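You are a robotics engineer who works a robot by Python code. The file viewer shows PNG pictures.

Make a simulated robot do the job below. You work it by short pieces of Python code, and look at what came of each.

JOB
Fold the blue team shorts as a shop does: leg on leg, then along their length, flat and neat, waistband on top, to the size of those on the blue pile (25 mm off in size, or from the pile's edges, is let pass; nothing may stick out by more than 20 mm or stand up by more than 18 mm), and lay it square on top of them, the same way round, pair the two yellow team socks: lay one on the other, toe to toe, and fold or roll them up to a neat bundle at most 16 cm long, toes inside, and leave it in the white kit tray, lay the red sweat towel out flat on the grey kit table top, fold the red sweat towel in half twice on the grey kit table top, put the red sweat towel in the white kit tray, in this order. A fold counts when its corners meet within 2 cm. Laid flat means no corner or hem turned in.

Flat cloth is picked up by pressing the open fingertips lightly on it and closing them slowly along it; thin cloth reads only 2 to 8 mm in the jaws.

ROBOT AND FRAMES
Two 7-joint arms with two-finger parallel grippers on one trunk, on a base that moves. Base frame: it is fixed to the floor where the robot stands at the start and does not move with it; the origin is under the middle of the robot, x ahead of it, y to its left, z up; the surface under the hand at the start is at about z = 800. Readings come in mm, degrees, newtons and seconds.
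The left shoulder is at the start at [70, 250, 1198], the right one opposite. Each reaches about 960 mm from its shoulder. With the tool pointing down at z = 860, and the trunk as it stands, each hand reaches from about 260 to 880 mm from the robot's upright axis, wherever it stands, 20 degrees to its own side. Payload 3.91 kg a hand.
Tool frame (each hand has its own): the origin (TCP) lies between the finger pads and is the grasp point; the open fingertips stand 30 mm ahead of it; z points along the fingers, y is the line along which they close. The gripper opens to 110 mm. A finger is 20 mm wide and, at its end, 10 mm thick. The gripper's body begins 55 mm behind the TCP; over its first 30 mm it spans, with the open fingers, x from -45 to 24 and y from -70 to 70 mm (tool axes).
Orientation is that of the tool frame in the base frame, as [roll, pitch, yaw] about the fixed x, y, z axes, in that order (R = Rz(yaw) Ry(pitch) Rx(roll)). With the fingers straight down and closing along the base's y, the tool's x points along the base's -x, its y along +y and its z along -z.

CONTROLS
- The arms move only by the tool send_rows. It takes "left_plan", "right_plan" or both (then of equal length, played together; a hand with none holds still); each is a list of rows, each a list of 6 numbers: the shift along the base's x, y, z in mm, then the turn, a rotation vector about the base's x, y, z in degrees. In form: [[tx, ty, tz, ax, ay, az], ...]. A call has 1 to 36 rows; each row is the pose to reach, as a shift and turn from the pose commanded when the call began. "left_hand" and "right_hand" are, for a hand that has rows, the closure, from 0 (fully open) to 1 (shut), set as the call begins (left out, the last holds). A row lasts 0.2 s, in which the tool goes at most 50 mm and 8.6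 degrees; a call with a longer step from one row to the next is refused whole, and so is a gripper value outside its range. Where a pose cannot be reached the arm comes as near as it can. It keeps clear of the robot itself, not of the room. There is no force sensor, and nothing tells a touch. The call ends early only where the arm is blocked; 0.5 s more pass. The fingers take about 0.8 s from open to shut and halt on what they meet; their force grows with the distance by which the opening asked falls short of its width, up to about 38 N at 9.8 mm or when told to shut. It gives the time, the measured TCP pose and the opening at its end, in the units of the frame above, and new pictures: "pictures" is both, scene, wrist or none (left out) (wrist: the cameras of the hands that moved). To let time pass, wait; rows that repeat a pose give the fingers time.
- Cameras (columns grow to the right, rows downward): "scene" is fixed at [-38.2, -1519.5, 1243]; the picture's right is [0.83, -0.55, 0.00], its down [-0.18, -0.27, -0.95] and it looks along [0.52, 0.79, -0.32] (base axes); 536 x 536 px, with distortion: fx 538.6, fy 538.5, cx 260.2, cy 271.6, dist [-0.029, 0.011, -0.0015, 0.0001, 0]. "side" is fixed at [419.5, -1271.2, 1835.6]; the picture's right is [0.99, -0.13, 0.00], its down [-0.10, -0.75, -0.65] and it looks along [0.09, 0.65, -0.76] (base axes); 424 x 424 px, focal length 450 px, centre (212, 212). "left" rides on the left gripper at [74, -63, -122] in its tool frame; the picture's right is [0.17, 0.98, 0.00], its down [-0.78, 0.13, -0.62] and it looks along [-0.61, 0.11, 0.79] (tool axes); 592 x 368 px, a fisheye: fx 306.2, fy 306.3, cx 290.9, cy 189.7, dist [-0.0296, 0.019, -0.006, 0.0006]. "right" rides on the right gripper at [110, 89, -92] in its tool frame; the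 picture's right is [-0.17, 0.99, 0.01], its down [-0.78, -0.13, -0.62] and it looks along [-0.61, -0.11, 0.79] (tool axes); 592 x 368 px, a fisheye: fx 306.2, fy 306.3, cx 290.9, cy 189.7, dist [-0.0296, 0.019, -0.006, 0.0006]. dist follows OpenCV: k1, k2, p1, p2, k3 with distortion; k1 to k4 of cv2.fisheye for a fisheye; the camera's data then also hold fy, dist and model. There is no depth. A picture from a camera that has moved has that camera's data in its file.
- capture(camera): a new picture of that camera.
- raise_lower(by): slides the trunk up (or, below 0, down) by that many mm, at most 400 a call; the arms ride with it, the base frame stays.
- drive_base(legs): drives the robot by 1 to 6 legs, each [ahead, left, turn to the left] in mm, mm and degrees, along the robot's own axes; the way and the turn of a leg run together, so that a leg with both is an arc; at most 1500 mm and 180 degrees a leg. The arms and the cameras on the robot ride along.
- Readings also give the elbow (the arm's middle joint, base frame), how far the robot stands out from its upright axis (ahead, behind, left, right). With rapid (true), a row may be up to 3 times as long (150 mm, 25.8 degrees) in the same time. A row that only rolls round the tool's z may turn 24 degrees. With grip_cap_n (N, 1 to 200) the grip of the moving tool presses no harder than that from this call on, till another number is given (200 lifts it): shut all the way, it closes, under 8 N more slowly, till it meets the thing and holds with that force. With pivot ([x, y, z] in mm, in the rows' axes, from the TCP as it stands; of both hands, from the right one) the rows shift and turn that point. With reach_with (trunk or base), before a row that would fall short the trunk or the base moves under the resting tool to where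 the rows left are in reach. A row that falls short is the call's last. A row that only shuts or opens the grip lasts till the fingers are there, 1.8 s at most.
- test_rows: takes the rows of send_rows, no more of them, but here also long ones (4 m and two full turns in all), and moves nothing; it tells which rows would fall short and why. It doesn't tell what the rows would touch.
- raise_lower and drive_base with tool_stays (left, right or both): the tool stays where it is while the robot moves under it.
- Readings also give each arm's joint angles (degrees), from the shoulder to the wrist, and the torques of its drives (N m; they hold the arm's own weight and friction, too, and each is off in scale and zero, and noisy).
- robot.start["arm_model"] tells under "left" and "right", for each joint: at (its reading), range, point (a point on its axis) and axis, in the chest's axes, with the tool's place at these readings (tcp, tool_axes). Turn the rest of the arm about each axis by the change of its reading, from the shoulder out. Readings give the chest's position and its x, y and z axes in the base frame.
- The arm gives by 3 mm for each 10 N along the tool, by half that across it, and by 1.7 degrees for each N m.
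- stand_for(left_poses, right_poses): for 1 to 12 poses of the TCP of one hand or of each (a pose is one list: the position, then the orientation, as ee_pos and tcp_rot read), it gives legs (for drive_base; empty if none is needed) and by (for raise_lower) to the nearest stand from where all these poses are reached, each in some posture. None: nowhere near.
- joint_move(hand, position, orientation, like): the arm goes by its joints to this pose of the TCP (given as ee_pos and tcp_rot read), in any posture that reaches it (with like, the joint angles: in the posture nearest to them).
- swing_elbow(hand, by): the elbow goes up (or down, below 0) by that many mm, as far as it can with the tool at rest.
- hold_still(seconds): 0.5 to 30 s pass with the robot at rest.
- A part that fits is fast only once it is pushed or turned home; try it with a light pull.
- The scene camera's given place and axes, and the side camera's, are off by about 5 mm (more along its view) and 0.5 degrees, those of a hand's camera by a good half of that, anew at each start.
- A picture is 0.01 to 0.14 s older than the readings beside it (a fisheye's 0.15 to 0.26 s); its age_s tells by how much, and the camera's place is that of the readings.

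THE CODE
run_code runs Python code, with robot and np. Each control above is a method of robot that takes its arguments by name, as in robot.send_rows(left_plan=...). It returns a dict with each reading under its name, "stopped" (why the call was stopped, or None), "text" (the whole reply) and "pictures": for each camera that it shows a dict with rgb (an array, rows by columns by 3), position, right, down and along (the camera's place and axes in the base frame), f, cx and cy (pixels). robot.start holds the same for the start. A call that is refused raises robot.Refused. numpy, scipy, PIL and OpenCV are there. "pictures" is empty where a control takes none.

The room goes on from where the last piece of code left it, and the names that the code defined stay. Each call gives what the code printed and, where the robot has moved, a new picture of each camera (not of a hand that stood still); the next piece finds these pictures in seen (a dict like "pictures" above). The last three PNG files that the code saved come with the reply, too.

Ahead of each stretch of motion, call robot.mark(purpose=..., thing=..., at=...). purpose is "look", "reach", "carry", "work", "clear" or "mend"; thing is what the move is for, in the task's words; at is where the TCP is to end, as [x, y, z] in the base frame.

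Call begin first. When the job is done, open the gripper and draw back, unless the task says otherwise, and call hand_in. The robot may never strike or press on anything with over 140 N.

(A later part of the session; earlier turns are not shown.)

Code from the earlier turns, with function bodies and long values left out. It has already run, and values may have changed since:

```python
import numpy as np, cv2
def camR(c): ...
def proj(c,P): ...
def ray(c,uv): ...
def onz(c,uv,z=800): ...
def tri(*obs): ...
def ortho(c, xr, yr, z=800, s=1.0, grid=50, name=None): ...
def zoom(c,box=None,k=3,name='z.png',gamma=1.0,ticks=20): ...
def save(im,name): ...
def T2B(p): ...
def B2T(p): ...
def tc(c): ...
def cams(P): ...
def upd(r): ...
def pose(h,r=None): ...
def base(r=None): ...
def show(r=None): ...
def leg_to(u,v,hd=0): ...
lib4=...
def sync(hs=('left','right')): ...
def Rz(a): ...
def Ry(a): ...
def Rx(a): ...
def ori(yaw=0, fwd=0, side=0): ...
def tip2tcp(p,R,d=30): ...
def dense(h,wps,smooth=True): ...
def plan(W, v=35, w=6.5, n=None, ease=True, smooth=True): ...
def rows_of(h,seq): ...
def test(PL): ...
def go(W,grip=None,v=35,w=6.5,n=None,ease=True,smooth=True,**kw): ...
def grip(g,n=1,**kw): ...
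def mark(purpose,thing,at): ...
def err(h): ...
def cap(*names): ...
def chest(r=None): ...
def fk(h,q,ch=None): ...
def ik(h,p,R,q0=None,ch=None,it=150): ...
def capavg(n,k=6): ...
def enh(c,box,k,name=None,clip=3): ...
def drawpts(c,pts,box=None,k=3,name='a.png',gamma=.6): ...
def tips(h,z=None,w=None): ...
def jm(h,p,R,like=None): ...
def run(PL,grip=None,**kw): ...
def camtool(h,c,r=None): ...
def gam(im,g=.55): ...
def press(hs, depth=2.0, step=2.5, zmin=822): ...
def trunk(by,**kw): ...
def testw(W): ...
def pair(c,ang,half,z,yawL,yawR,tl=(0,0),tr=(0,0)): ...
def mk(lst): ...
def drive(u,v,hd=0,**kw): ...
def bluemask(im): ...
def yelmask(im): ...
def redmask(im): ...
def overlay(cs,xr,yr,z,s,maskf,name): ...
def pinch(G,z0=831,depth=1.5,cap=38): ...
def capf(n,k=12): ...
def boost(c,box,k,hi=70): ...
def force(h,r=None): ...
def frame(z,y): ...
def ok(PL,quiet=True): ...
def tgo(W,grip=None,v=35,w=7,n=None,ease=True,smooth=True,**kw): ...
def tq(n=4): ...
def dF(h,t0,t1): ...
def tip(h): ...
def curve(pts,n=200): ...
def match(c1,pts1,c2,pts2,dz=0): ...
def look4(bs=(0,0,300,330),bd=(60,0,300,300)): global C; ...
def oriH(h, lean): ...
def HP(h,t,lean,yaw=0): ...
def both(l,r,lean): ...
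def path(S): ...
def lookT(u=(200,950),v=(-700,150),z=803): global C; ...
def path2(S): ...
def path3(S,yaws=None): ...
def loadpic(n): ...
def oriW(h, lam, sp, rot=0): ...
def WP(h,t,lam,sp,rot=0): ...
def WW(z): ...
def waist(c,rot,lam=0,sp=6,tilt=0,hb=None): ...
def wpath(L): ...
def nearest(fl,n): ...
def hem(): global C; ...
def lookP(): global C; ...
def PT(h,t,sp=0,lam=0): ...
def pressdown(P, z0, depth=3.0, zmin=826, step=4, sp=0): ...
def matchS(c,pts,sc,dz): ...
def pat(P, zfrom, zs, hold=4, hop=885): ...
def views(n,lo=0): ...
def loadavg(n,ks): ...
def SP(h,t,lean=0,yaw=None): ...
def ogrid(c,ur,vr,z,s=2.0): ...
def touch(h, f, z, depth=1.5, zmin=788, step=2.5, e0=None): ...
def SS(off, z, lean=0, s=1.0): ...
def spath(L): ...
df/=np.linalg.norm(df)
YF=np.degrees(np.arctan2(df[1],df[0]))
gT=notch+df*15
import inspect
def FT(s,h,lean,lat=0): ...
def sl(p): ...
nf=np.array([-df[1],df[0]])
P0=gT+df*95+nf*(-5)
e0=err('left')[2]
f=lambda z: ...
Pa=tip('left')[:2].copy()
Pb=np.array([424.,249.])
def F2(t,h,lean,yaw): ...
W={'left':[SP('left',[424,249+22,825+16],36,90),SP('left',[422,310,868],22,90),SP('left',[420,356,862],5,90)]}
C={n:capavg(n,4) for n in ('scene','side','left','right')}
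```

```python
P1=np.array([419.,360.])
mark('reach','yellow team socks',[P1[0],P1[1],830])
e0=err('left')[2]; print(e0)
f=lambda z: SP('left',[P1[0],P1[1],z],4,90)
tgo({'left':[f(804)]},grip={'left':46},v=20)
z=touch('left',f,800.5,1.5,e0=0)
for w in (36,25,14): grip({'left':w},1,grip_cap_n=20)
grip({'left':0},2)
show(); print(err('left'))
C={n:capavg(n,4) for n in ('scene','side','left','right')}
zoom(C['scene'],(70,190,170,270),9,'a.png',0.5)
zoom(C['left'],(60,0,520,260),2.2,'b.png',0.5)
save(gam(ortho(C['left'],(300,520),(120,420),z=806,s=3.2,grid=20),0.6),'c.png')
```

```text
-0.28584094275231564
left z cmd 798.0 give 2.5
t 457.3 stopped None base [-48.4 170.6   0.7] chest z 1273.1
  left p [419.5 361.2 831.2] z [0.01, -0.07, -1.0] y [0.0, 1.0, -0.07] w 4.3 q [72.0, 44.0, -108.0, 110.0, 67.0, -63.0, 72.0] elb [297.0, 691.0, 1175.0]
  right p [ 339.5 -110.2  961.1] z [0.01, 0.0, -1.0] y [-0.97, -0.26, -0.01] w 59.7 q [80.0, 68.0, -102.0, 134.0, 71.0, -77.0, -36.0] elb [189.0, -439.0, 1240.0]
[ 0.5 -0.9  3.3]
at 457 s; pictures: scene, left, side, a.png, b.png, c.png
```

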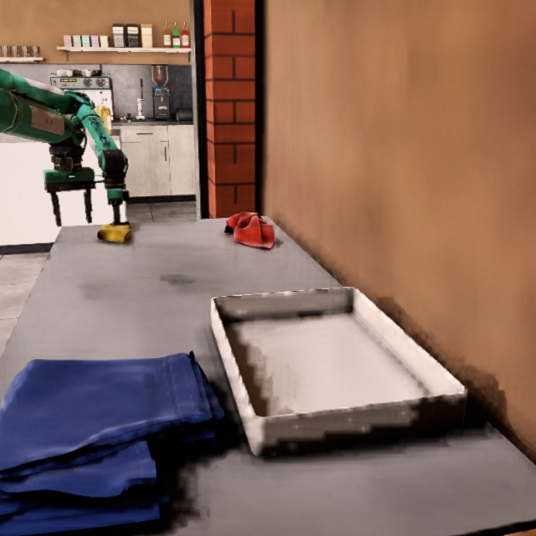

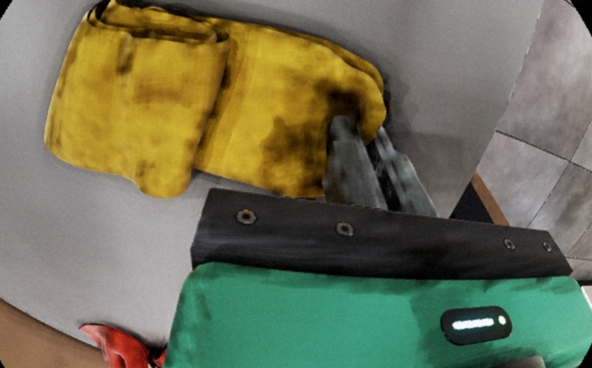

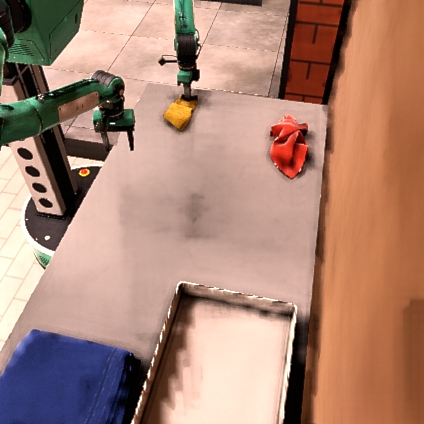

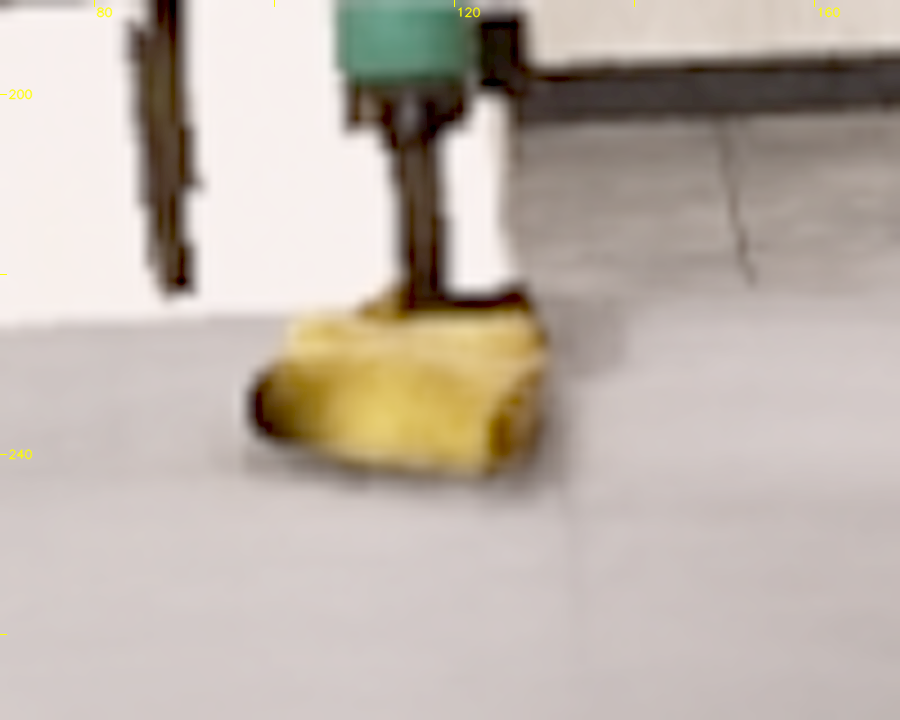

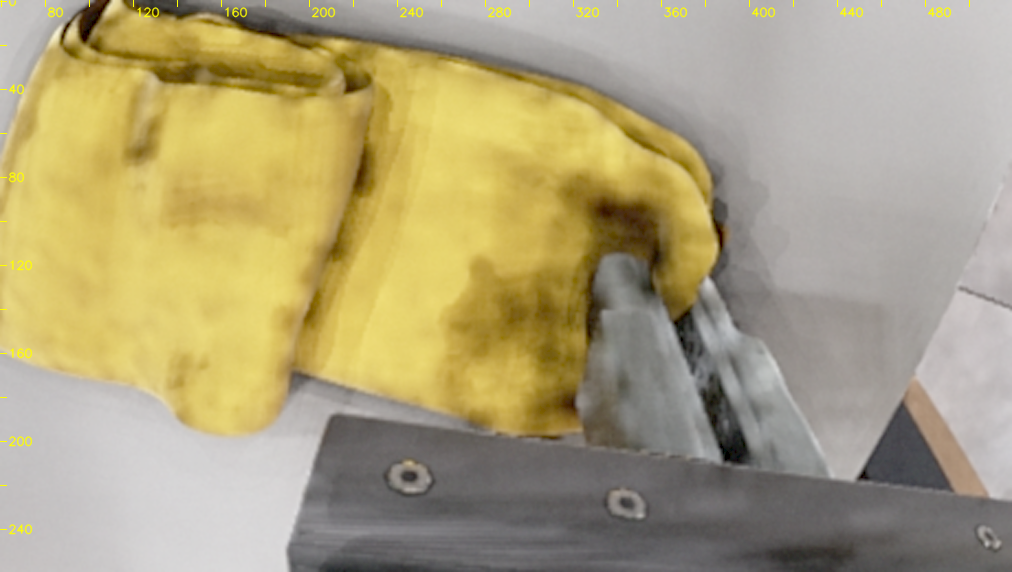

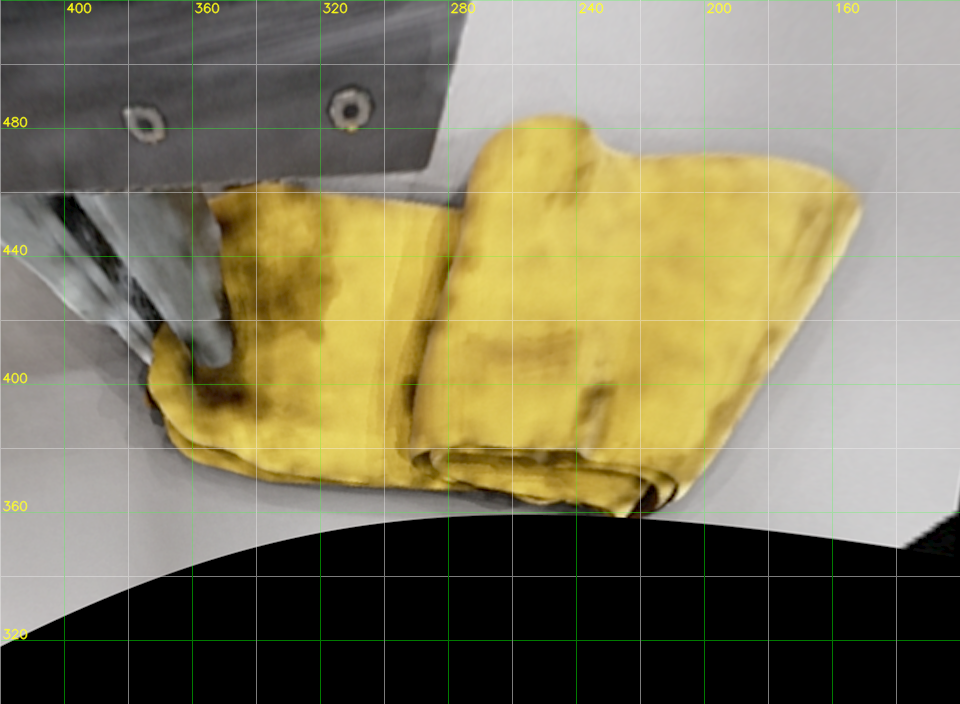

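```python
def F3(v,h,lean,u=419): return SP('left',[u,v,800+h],lean,90)
W={'left':[F3(356,16,1),F3(331,50,-7),F3(292,75,-17),F3(255,61,-28),F3(226,34,-38)]}
mark('work','yellow team socks',[419,208,858])
tgo(W,v=20,w=6); show()
C={n:capavg(n,4) for n in ('scene','side','left','right')}
zoom(C['scene'],(70,190,170,270),9,'a.png',0.5)
zoom(C['left'],(120,0,592,260),2.1,'b.png',0.5)
save(gam(ortho(C['left'],(300,520),(120,420),z=815,s=3.2,grid=20),0.6),'c.png')
```

```text
t 460.1 stopped None base [-48.4 170.6   0.7] chest z 1273.7
  left p [419.2 207.2 857.9] z [0.0, 0.62, -0.79] y [-0.0, 0.79, 0.62] w 4.3 q [76.0, 2.0, -115.0, 88.0, 76.0, -103.0, 91.0] elb [402.0, 426.0, 1170.0]
  right p [ 339.7 -110.4  961. ] z [0.01, 0.0, -1.0] y [-0.97, -0.26, -0.01] w 59.7 q [80.0, 68.0, -102.0, 134.0, 71.0, -77.0, -36.0] elb [190.0, -438.0, 1240.0]
at 460 s; pictures: scene, left, side, a.png, b.png, c.png
```

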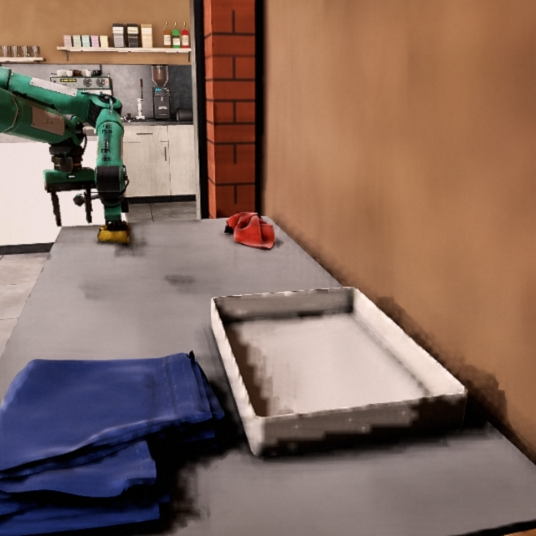

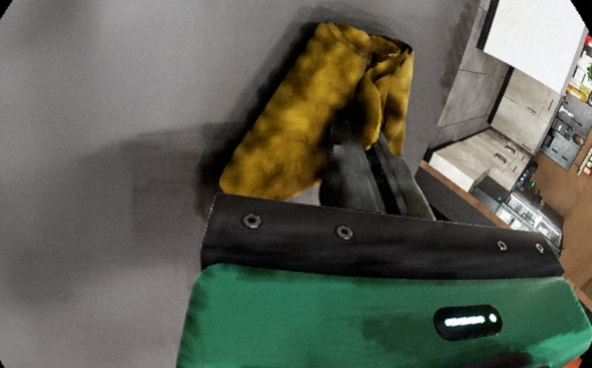

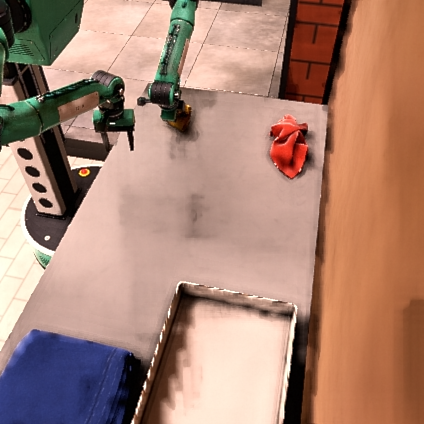

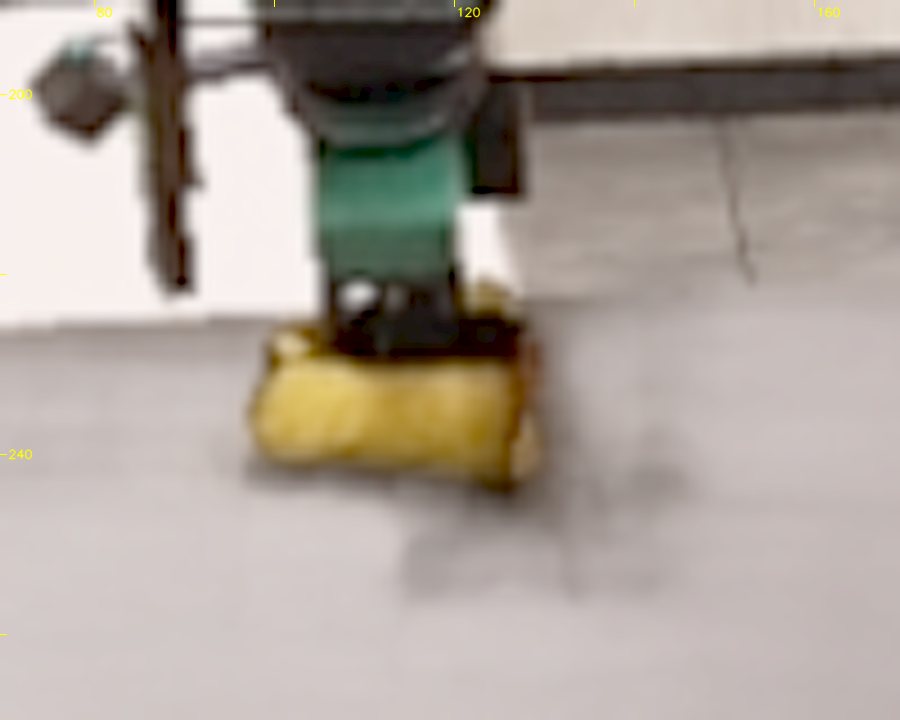

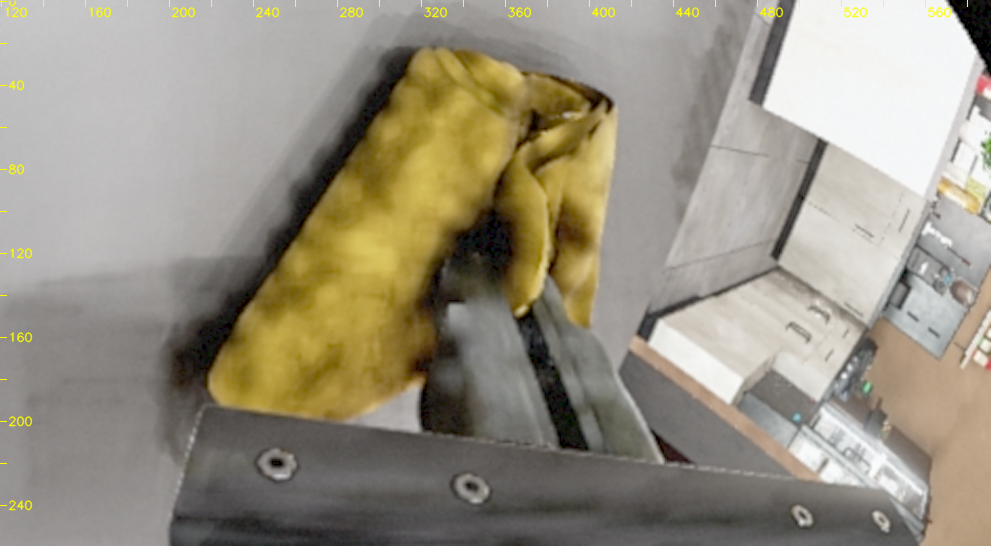

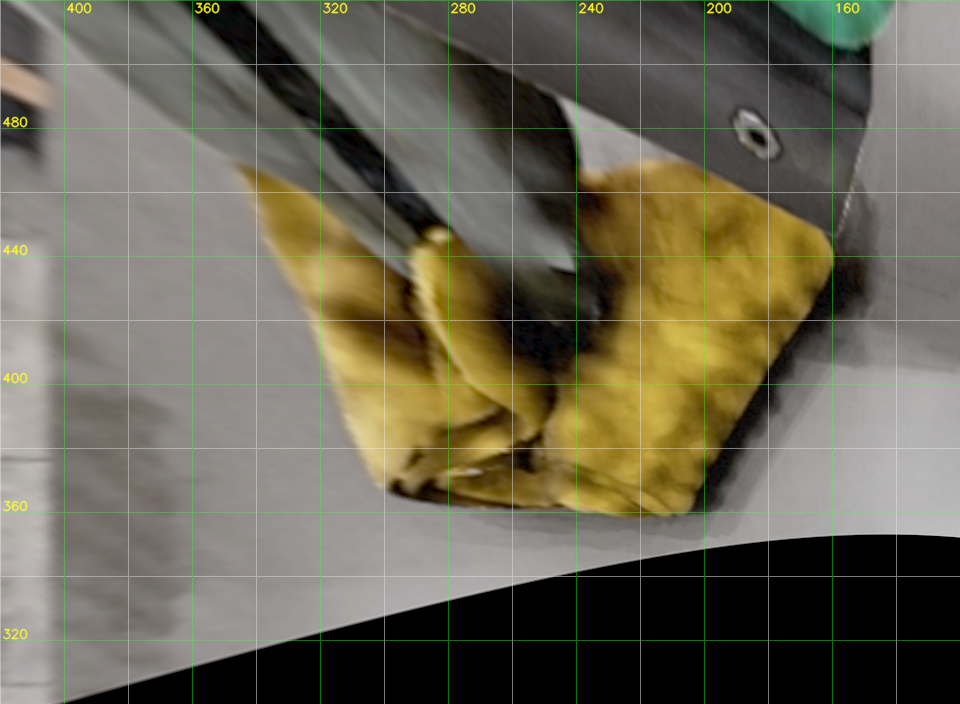

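```python
mark('clear','yellow team socks',[419,200,920])
grip({'left':24},2)
W={'left':[F3(226-20,34+18,-38),F3(190,72,-24),F3(212,78,-5)]}
tgo(W,v=20,w=7); show()
C={n:capavg(n,4) for n in ('scene','side','left','right')}
zoom(C['scene'],(70,190,170,270),9,'a.png',0.5)
zoom(C['left'],(160,0,520,240),2.7,'b.png',0.5)
save(gam(ortho(C['left'],(300,520),(100,360),z=815,s=3.5,grid=20),0.6),'c.png')
```

```text
t 463.6 stopped None base [-48.4 170.6   0.7] chest z 1272.1
  left p [419.4 209.  908.1] z [0.0, 0.09, -1.0] y [-0.0, 1.0, 0.09] w 24.2 q [79.0, 21.0, -104.0, 106.0, 74.0, -81.0, 89.0] elb [387.0, 550.0, 1193.0]
  right p [ 339.7 -110.9  960.9] z [0.01, 0.0, -1.0] y [-0.97, -0.26, -0.01] w 59.7 q [80.0, 68.0, -102.0, 134.0, 72.0, -77.0, -36.0] elb [188.0, -439.0, 1239.0]
at 464 s; pictures: scene, left, side, a.png, b.png, c.png
```

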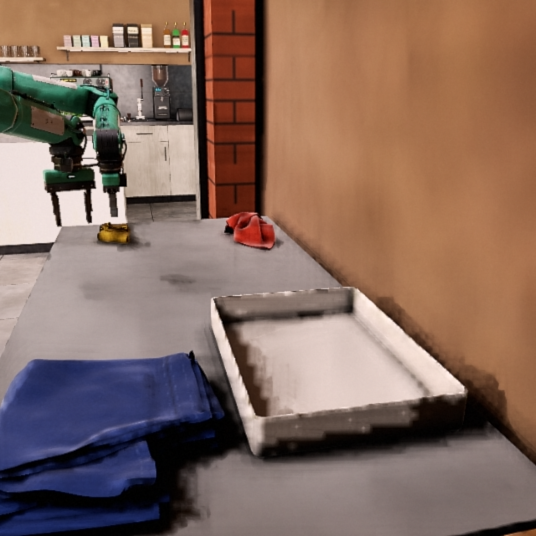

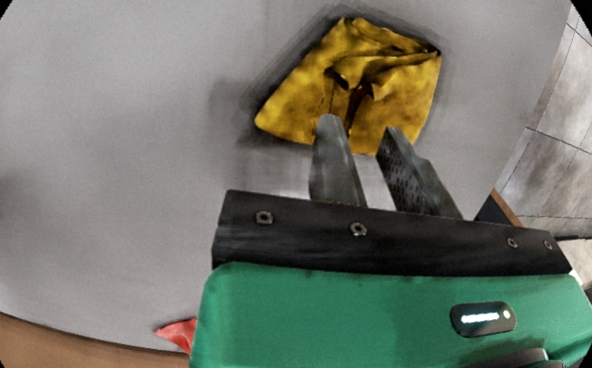

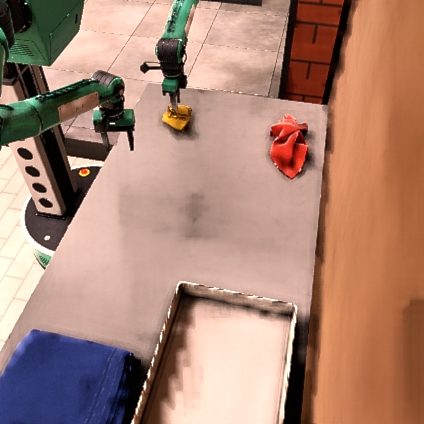

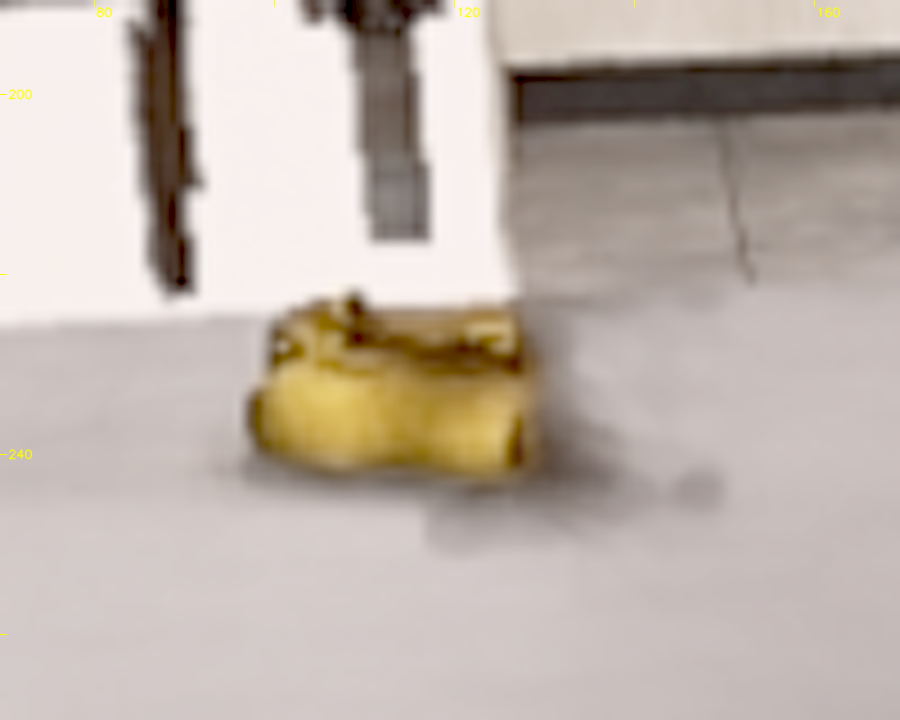

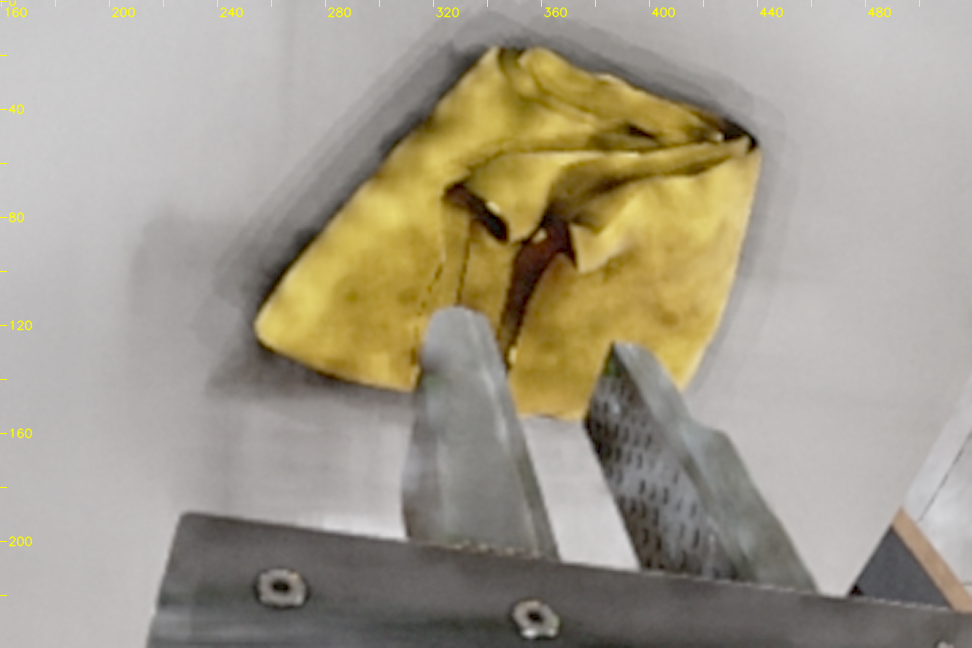

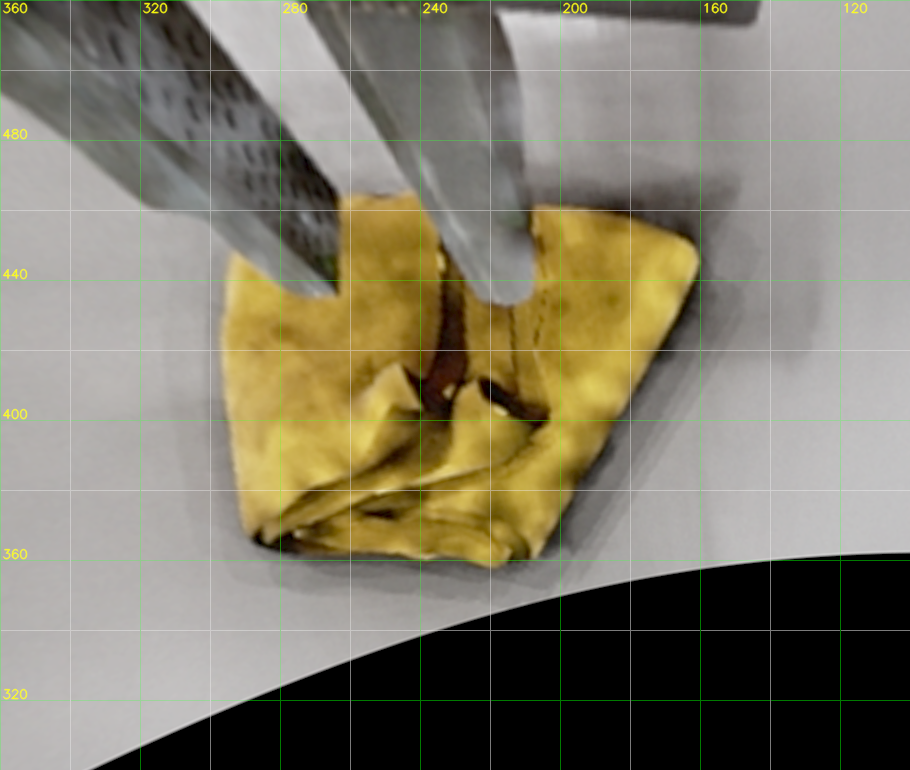

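```python
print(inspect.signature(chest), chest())
def chat(u,v,z,hd=0):
    return (np.array([u,v,z],float),Rz(hd))
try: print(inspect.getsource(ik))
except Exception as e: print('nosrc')
print(lib4[:200] if isinstance(lib4,str) else type(lib4))
import re
for L_n in ('lib','lib2','lib3','lib4'):
    s=globals()[L_n]
    if isinstance(s,str): print('-----',L_n); print(s)
```

```text
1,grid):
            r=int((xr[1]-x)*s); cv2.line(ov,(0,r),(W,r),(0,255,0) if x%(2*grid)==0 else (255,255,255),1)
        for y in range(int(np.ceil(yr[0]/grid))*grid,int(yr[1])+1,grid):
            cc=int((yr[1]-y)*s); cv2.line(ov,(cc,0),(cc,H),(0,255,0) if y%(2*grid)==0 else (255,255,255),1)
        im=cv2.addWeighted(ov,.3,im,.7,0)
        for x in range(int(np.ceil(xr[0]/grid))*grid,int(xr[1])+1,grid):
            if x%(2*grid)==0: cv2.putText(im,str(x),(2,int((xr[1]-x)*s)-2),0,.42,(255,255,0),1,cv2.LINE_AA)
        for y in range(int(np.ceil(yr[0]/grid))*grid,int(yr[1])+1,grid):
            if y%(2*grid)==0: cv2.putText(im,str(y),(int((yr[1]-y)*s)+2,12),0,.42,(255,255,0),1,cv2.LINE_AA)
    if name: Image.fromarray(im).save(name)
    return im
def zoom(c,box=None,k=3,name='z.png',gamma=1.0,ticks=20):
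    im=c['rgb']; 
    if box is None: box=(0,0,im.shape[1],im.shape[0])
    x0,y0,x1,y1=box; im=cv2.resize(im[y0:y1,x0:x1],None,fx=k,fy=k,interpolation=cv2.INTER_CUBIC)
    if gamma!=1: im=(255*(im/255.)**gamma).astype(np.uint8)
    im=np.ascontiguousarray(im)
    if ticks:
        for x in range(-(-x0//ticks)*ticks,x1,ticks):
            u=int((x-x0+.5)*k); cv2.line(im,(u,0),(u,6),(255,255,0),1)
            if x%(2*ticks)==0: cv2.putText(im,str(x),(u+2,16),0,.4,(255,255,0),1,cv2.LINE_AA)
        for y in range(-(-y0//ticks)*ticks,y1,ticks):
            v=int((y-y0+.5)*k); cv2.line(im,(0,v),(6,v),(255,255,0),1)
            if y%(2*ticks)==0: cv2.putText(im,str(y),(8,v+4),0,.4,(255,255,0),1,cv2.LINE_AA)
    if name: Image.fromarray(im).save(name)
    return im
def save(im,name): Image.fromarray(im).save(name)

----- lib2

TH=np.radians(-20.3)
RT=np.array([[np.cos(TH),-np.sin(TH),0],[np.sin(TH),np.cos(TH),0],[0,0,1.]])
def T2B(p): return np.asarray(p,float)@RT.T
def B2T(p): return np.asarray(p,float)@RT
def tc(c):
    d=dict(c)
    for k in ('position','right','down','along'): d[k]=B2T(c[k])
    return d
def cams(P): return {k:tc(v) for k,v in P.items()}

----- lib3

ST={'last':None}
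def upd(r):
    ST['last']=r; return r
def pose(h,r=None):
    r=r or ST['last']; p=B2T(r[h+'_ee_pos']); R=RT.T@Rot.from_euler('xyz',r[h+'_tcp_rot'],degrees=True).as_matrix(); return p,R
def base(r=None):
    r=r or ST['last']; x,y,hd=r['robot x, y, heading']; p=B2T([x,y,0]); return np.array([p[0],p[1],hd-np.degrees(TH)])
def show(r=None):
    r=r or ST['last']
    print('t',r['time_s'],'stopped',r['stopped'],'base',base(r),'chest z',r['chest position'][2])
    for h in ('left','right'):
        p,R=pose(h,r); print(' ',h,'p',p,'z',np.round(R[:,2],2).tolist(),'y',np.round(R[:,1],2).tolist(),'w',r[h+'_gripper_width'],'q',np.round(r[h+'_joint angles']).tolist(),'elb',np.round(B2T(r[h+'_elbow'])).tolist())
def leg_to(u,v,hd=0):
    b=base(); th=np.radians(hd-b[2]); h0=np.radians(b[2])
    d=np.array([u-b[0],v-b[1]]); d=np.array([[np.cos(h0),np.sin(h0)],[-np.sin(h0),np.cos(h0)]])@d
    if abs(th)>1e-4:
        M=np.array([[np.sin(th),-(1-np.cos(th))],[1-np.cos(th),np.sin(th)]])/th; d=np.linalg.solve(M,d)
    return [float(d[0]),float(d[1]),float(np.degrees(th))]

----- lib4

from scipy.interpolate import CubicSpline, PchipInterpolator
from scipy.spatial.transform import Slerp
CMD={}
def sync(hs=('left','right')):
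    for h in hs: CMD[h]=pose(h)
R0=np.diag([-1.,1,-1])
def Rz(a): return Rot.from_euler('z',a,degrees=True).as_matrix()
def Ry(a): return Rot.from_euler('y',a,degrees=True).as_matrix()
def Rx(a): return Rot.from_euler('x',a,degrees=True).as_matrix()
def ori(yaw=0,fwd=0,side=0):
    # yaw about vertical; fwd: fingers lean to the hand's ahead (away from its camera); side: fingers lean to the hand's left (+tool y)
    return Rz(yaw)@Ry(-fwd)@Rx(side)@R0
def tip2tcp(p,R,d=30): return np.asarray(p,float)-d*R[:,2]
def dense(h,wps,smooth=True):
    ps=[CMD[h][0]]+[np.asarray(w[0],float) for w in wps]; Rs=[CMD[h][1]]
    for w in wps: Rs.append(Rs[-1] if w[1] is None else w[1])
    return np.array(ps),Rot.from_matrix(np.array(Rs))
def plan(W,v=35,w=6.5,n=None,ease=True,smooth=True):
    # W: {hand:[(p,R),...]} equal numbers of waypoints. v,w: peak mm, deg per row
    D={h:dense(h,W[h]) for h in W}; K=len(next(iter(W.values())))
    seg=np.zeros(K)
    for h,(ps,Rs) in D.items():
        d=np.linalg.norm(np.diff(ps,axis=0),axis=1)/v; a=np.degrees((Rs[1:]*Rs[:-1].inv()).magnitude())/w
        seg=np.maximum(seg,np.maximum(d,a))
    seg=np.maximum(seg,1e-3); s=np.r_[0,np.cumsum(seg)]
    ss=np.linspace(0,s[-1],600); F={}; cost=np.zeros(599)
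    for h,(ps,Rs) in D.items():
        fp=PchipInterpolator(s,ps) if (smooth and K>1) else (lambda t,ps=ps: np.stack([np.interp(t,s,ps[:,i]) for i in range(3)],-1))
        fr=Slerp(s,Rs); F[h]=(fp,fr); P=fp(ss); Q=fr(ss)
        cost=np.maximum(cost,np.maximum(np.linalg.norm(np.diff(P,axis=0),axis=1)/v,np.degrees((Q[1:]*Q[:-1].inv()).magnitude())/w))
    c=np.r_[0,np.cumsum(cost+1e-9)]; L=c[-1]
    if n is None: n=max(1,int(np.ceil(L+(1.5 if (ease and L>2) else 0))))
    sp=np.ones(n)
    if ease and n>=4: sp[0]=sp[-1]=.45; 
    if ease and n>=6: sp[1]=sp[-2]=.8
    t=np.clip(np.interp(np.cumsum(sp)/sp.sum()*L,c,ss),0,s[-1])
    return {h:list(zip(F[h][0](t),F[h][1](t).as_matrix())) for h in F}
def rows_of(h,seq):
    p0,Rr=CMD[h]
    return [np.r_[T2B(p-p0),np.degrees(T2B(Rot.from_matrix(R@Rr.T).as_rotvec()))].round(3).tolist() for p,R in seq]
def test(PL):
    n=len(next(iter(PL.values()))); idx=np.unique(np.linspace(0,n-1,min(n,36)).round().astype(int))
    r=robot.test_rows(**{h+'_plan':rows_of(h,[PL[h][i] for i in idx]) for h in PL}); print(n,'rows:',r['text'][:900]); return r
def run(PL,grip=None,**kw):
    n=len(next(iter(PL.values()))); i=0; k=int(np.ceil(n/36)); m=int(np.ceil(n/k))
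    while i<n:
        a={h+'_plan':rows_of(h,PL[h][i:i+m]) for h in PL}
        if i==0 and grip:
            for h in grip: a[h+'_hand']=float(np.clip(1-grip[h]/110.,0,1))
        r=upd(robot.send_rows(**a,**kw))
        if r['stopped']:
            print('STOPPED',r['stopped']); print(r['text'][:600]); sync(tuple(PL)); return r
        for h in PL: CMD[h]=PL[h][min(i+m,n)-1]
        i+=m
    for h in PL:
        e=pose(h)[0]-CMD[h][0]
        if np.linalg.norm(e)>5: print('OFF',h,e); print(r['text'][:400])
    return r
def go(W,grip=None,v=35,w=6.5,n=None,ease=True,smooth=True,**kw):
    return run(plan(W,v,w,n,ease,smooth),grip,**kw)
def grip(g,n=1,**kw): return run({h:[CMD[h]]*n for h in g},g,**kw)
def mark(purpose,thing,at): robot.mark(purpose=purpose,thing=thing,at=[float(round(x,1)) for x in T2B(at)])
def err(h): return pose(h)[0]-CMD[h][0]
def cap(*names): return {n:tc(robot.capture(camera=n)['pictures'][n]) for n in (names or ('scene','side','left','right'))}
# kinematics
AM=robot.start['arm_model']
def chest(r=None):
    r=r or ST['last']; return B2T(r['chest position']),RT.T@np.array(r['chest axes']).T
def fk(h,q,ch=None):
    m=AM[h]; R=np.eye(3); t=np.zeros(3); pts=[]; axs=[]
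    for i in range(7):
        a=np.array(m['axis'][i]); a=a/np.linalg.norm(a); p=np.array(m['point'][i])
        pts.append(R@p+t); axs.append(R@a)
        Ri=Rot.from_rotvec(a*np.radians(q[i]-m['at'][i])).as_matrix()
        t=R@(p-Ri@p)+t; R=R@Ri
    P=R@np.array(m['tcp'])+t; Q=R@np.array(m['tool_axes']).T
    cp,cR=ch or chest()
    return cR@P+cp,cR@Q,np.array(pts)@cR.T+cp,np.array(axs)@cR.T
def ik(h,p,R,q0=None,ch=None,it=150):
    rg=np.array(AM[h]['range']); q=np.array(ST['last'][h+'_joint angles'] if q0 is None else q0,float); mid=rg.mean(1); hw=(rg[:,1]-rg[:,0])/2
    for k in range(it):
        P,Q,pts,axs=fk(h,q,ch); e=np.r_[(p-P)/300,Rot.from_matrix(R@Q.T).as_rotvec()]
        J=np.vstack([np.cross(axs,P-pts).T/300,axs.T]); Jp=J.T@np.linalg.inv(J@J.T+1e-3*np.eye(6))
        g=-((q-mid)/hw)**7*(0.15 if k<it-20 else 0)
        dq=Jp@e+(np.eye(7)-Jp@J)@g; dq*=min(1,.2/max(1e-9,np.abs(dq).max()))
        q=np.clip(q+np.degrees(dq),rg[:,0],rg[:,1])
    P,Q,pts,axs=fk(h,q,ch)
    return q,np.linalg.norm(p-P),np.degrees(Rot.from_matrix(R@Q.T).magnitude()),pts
at 464 s; pictures: none, as the robot has not moved
```

```python
def chat(u,v,z,hd=0): return (np.array([u,v,z],float),Rz(hd))
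for bu,bv in [(-48,-60),(-48,-120),(-48,-180),(-20,-120)]:
    for cz in (1273,1200):
        q,e,a,_=ik('right',*SP('right',[690,-555,803],0,0),ch=chat(bu,bv,cz)); print(bu,bv,cz,'tray',q.round(),round(e,1),round(a,1))
for bu,bv in [(-48,-120),(0,-120),(40,-120)]:
    for cz in (1200,1100):
        for le in (-10,-30,-45):
            q,e,a,_=ik('left',*SP('left',[850,25,803],le,0),ch=chat(bu,bv,cz)); print(bu,bv,cz,le,'towel',q.round(),round(e,1),round(a,1))
C={n:capavg(n,6) for n in ('scene','side','left','right')}
zoom(C['side'],(120,260,320,424),5,'a.png',0.7)
zoom(C['scene'],(190,270,490,470),3.3,'b.png',0.7)
zoom(C['side'],(255,100,325,190),10,'c.png',0.6)
```

```text
-48 -60 1273 tray [ 67.  31. -79.  26.  83. -72. -96.] 0.0 0.0
-48 -60 1200 tray [ 73.  39. -83.  40.  85. -77. -89.] 0.0 0.0
-48 -120 1273 tray [ 67.  33. -81.  38.  81. -72. -85.] 0.0 0.0
-48 -120 1200 tray [ 73.  38. -85.  48.  84. -77. -80.] 0.0 0.0
-48 -180 1273 tray [ 67.  31. -83.  44.  80. -72. -77.] 0.0 0.0
-48 -180 1200 tray [ 73.  36. -86.  53.  83. -77. -72.] 0.0 0.0
-20 -120 1273 tray [ 65.  39. -83.  49.  81. -72. -79.] 0.0 0.0
-20 -120 1200 tray [ 72.  43. -86.  58.  83. -77. -75.] 0.0 0.0
-48 -120 1200 -10 towel [ 76.  -1. -94.  13.  88. -66. -74.] 52.3 0.6
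-48 -120 1200 -30 towel [ 72.   5. -83.  27.  63. -50. -61.] 0.0 0.0
-48 -120 1200 -45 towel [ 68.  13. -84.  45.  38. -42. -37.] 0.0 0.0
-48 -120 1100 -10 towel [ 84.  -1. -92.  13.  87. -73. -75.] 34.3 0.6
-48 -120 1100 -30 towel [ 79.  11. -84.  40.  64. -59. -56.] 0.0 0.0
-48 -120 1100 -45 towel [ 76.  18. -85.  56.  44. -51. -37.] 0.0 0.0
0 -120 1200 -10 towel [ 76.  -7. -81.   2.  77. -67. -80.] 4.3 0.3
0 -120 1200 -30 towel [ 71.  16. -85.  51.  55. -55. -46.] 0.0 0.0
0 -120 1200 -45 towel [ 66.  20. -85.  62.  32. -48. -28.] 0.0 0.0
0 -120 1100 -10 towel [ 82.   5. -84.  27.  78. -77. -67.] 0.0 0.0
0 -120 1100 -30 towel [ 79.  19. -85.  59.  59. -63. -44.] 0.0 0.0
0 -120 1100 -45 towel [ 75.  24. -86.  70.  39. -56. -29.] 0.0 0.0
40 -120 1200 -10 towel [ 74.  11. -85.  41.  73. -71. -59.] 0.0 0.0
40 -120 1200 -30 towel [ 70.  21. -86.  64.  51. -58. -38.] 0.0 0.0
40 -120 1200 -45 towel [ 65.  25. -86.  72.  28. -52. -22.] 0.0 0.0
40 -120 1100 -10 towel [ 82.  15. -88.  49.  79. -77. -55.] 0.0 0.0
40 -120 1100 -30 towel [ 78.  24. -87.  71.  57. -66. -37.] 0.0 0.0
40 -120 1100 -45 towel [ 74.  28. -87.  80.  37. -60. -24.] 0.0 0.0
at 464 s; pictures: a.png, b.png, c.png
```

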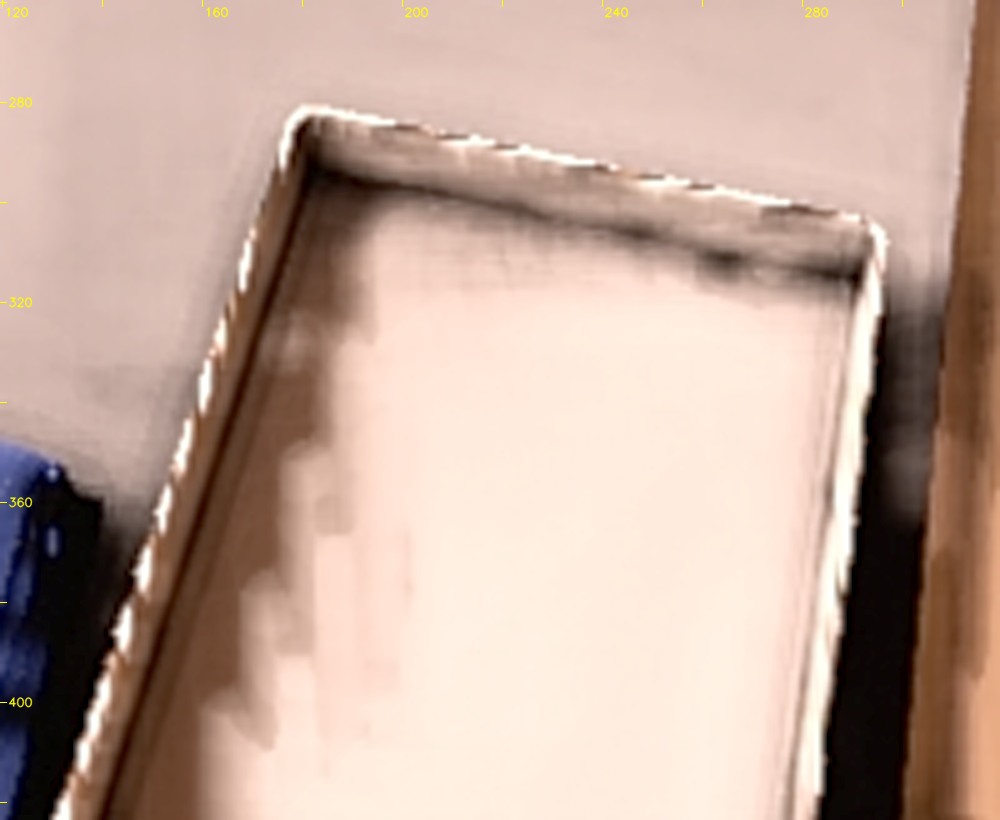

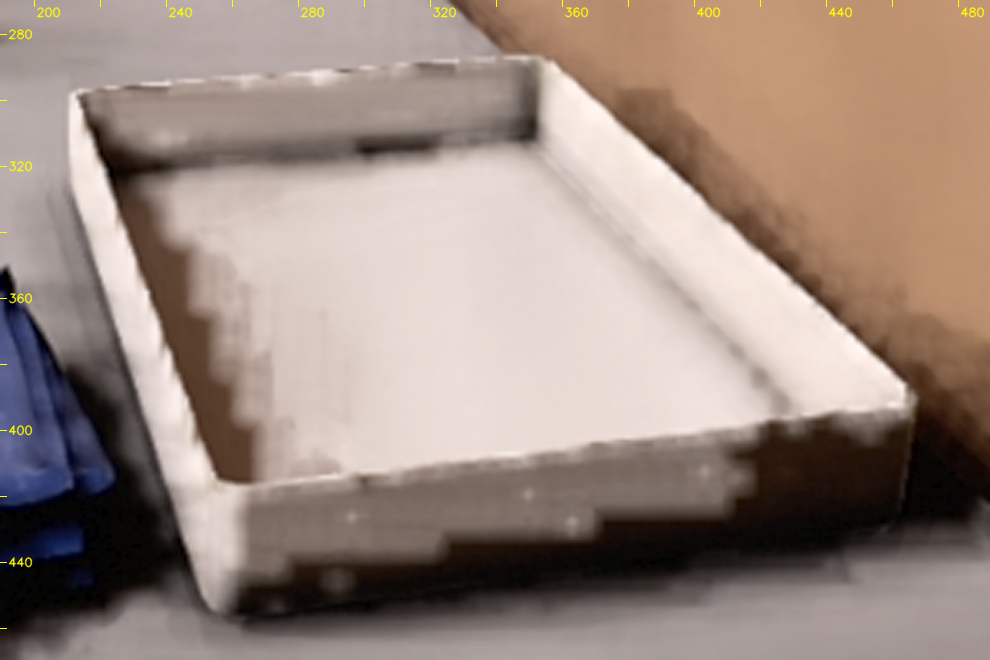

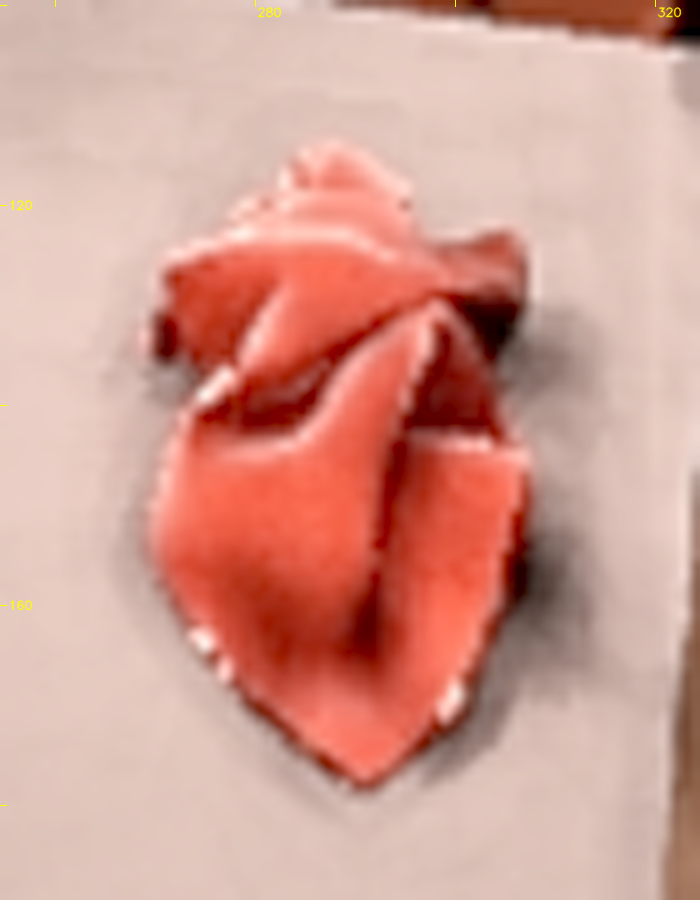

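```python
print('NL',tri((C['side'],(178.5,280.5)),(C['scene'],(211,297.5))))
print('FL',tri((C['side'],(296,304)),(C['scene'],(355,286.5))))
print('floor NL',tri((C['side'],(182,293)),(C['scene'],(218,323))))
print('floor FL',tri((C['side'],(292,315)),(C['scene'],(350,312))))
print('NR',onz(C['scene'],(257,418),870),'FR',onz(C['scene'],(468,391),870))
gB=np.array([412.,238.])
W={'left':[SP('left',[425,330,935],0,60),SP('left',[440,470,960],0,20)],
   'right':[SP('right',[375,50,915],0,8),SP('right',[gB[0],gB[1],865],0,0)]}
PL=plan(W,40,7); print(ok(PL))
for h in W: 
    q,e,a,pts=ik(h,*W[h][-1]); print(h,q.round(),pts[3].round())
```

```text
NL (array([ 618.7, -473.5,  862.8]), [1.1, 1.1])
FL (array([ 914.8, -473.9,  860.8]), [2.0, 2.0])
floor NL (array([ 628.2, -478.5,  811. ]), [3.2, 3.2])
floor FL (array([ 910.7, -471.9,  802.9]), [0.6, 0.6])
NR [[ 613.9 -898.2  870. ]] FR [[ 896.1 -902.8  870. ]]
True
left [ 81.  60. -94. 117.  81. -82. -13.] [ 223.  765. 1236.]
right [  73.   11. -100.   98.   72.  -80.    1.] [ 400. -126. 1154.]
at 464 s; pictures: scene, side
```

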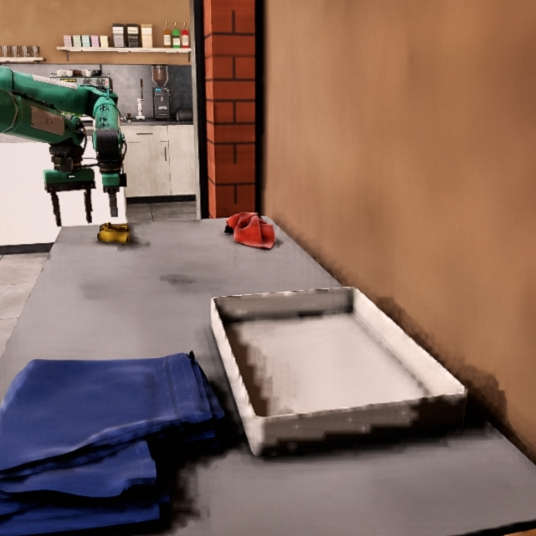

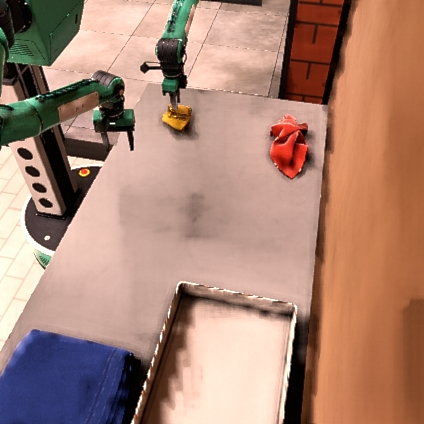

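```python
save(gam(ortho(C['right'],(-400,500),(-300,700),z=0,s=0.9,grid=50),0.6),'a.png')
W={'left':[SP('left',[470,310,935],0,75),SP('left',[570,420,975],0,60)],
   'right':[SP('right',[375,50,915],0,8),SP('right',[gB[0],gB[1],865],0,0)]}
mark('reach','yellow team socks',[gB[0],gB[1],895])
tgo(W,grip={'right':110,'left':46},v=40,w=7); show()
C={n:capavg(n,4) for n in ('scene','side','left','right')}
save(np.vstack([gam(C['left']['rgb'],0.5),gam(C['right']['rgb'],0.5)]),'b.png')
save(gam(ortho(C['right'],(300,520),(100,360),z=812,s=3.5,grid=20),0.6),'c.png')
```

```text
t 467.1 stopped None base [-48.4 170.6   0.7] chest z 1273.5
  left p [ 570.1  420.  1005.5] z [-0.0, -0.0, -1.0] y [0.5, 0.87, -0.0] w 46.0 q [88.0, 43.0, -98.0, 94.0, 88.0, -80.0, 20.0] elb [317.0, 686.0, 1261.0]
  right p [412.  237.4 896.3] z [-0.0, -0.0, -1.0] y [-1.0, -0.0, 0.0] w 110.0 q [73.0, 11.0, -99.0, 99.0, 71.0, -81.0, 2.0] elb [399.0, -129.0, 1152.0]
at 467 s; pictures: scene, right, left, side, a.png, b.png, c.png
```

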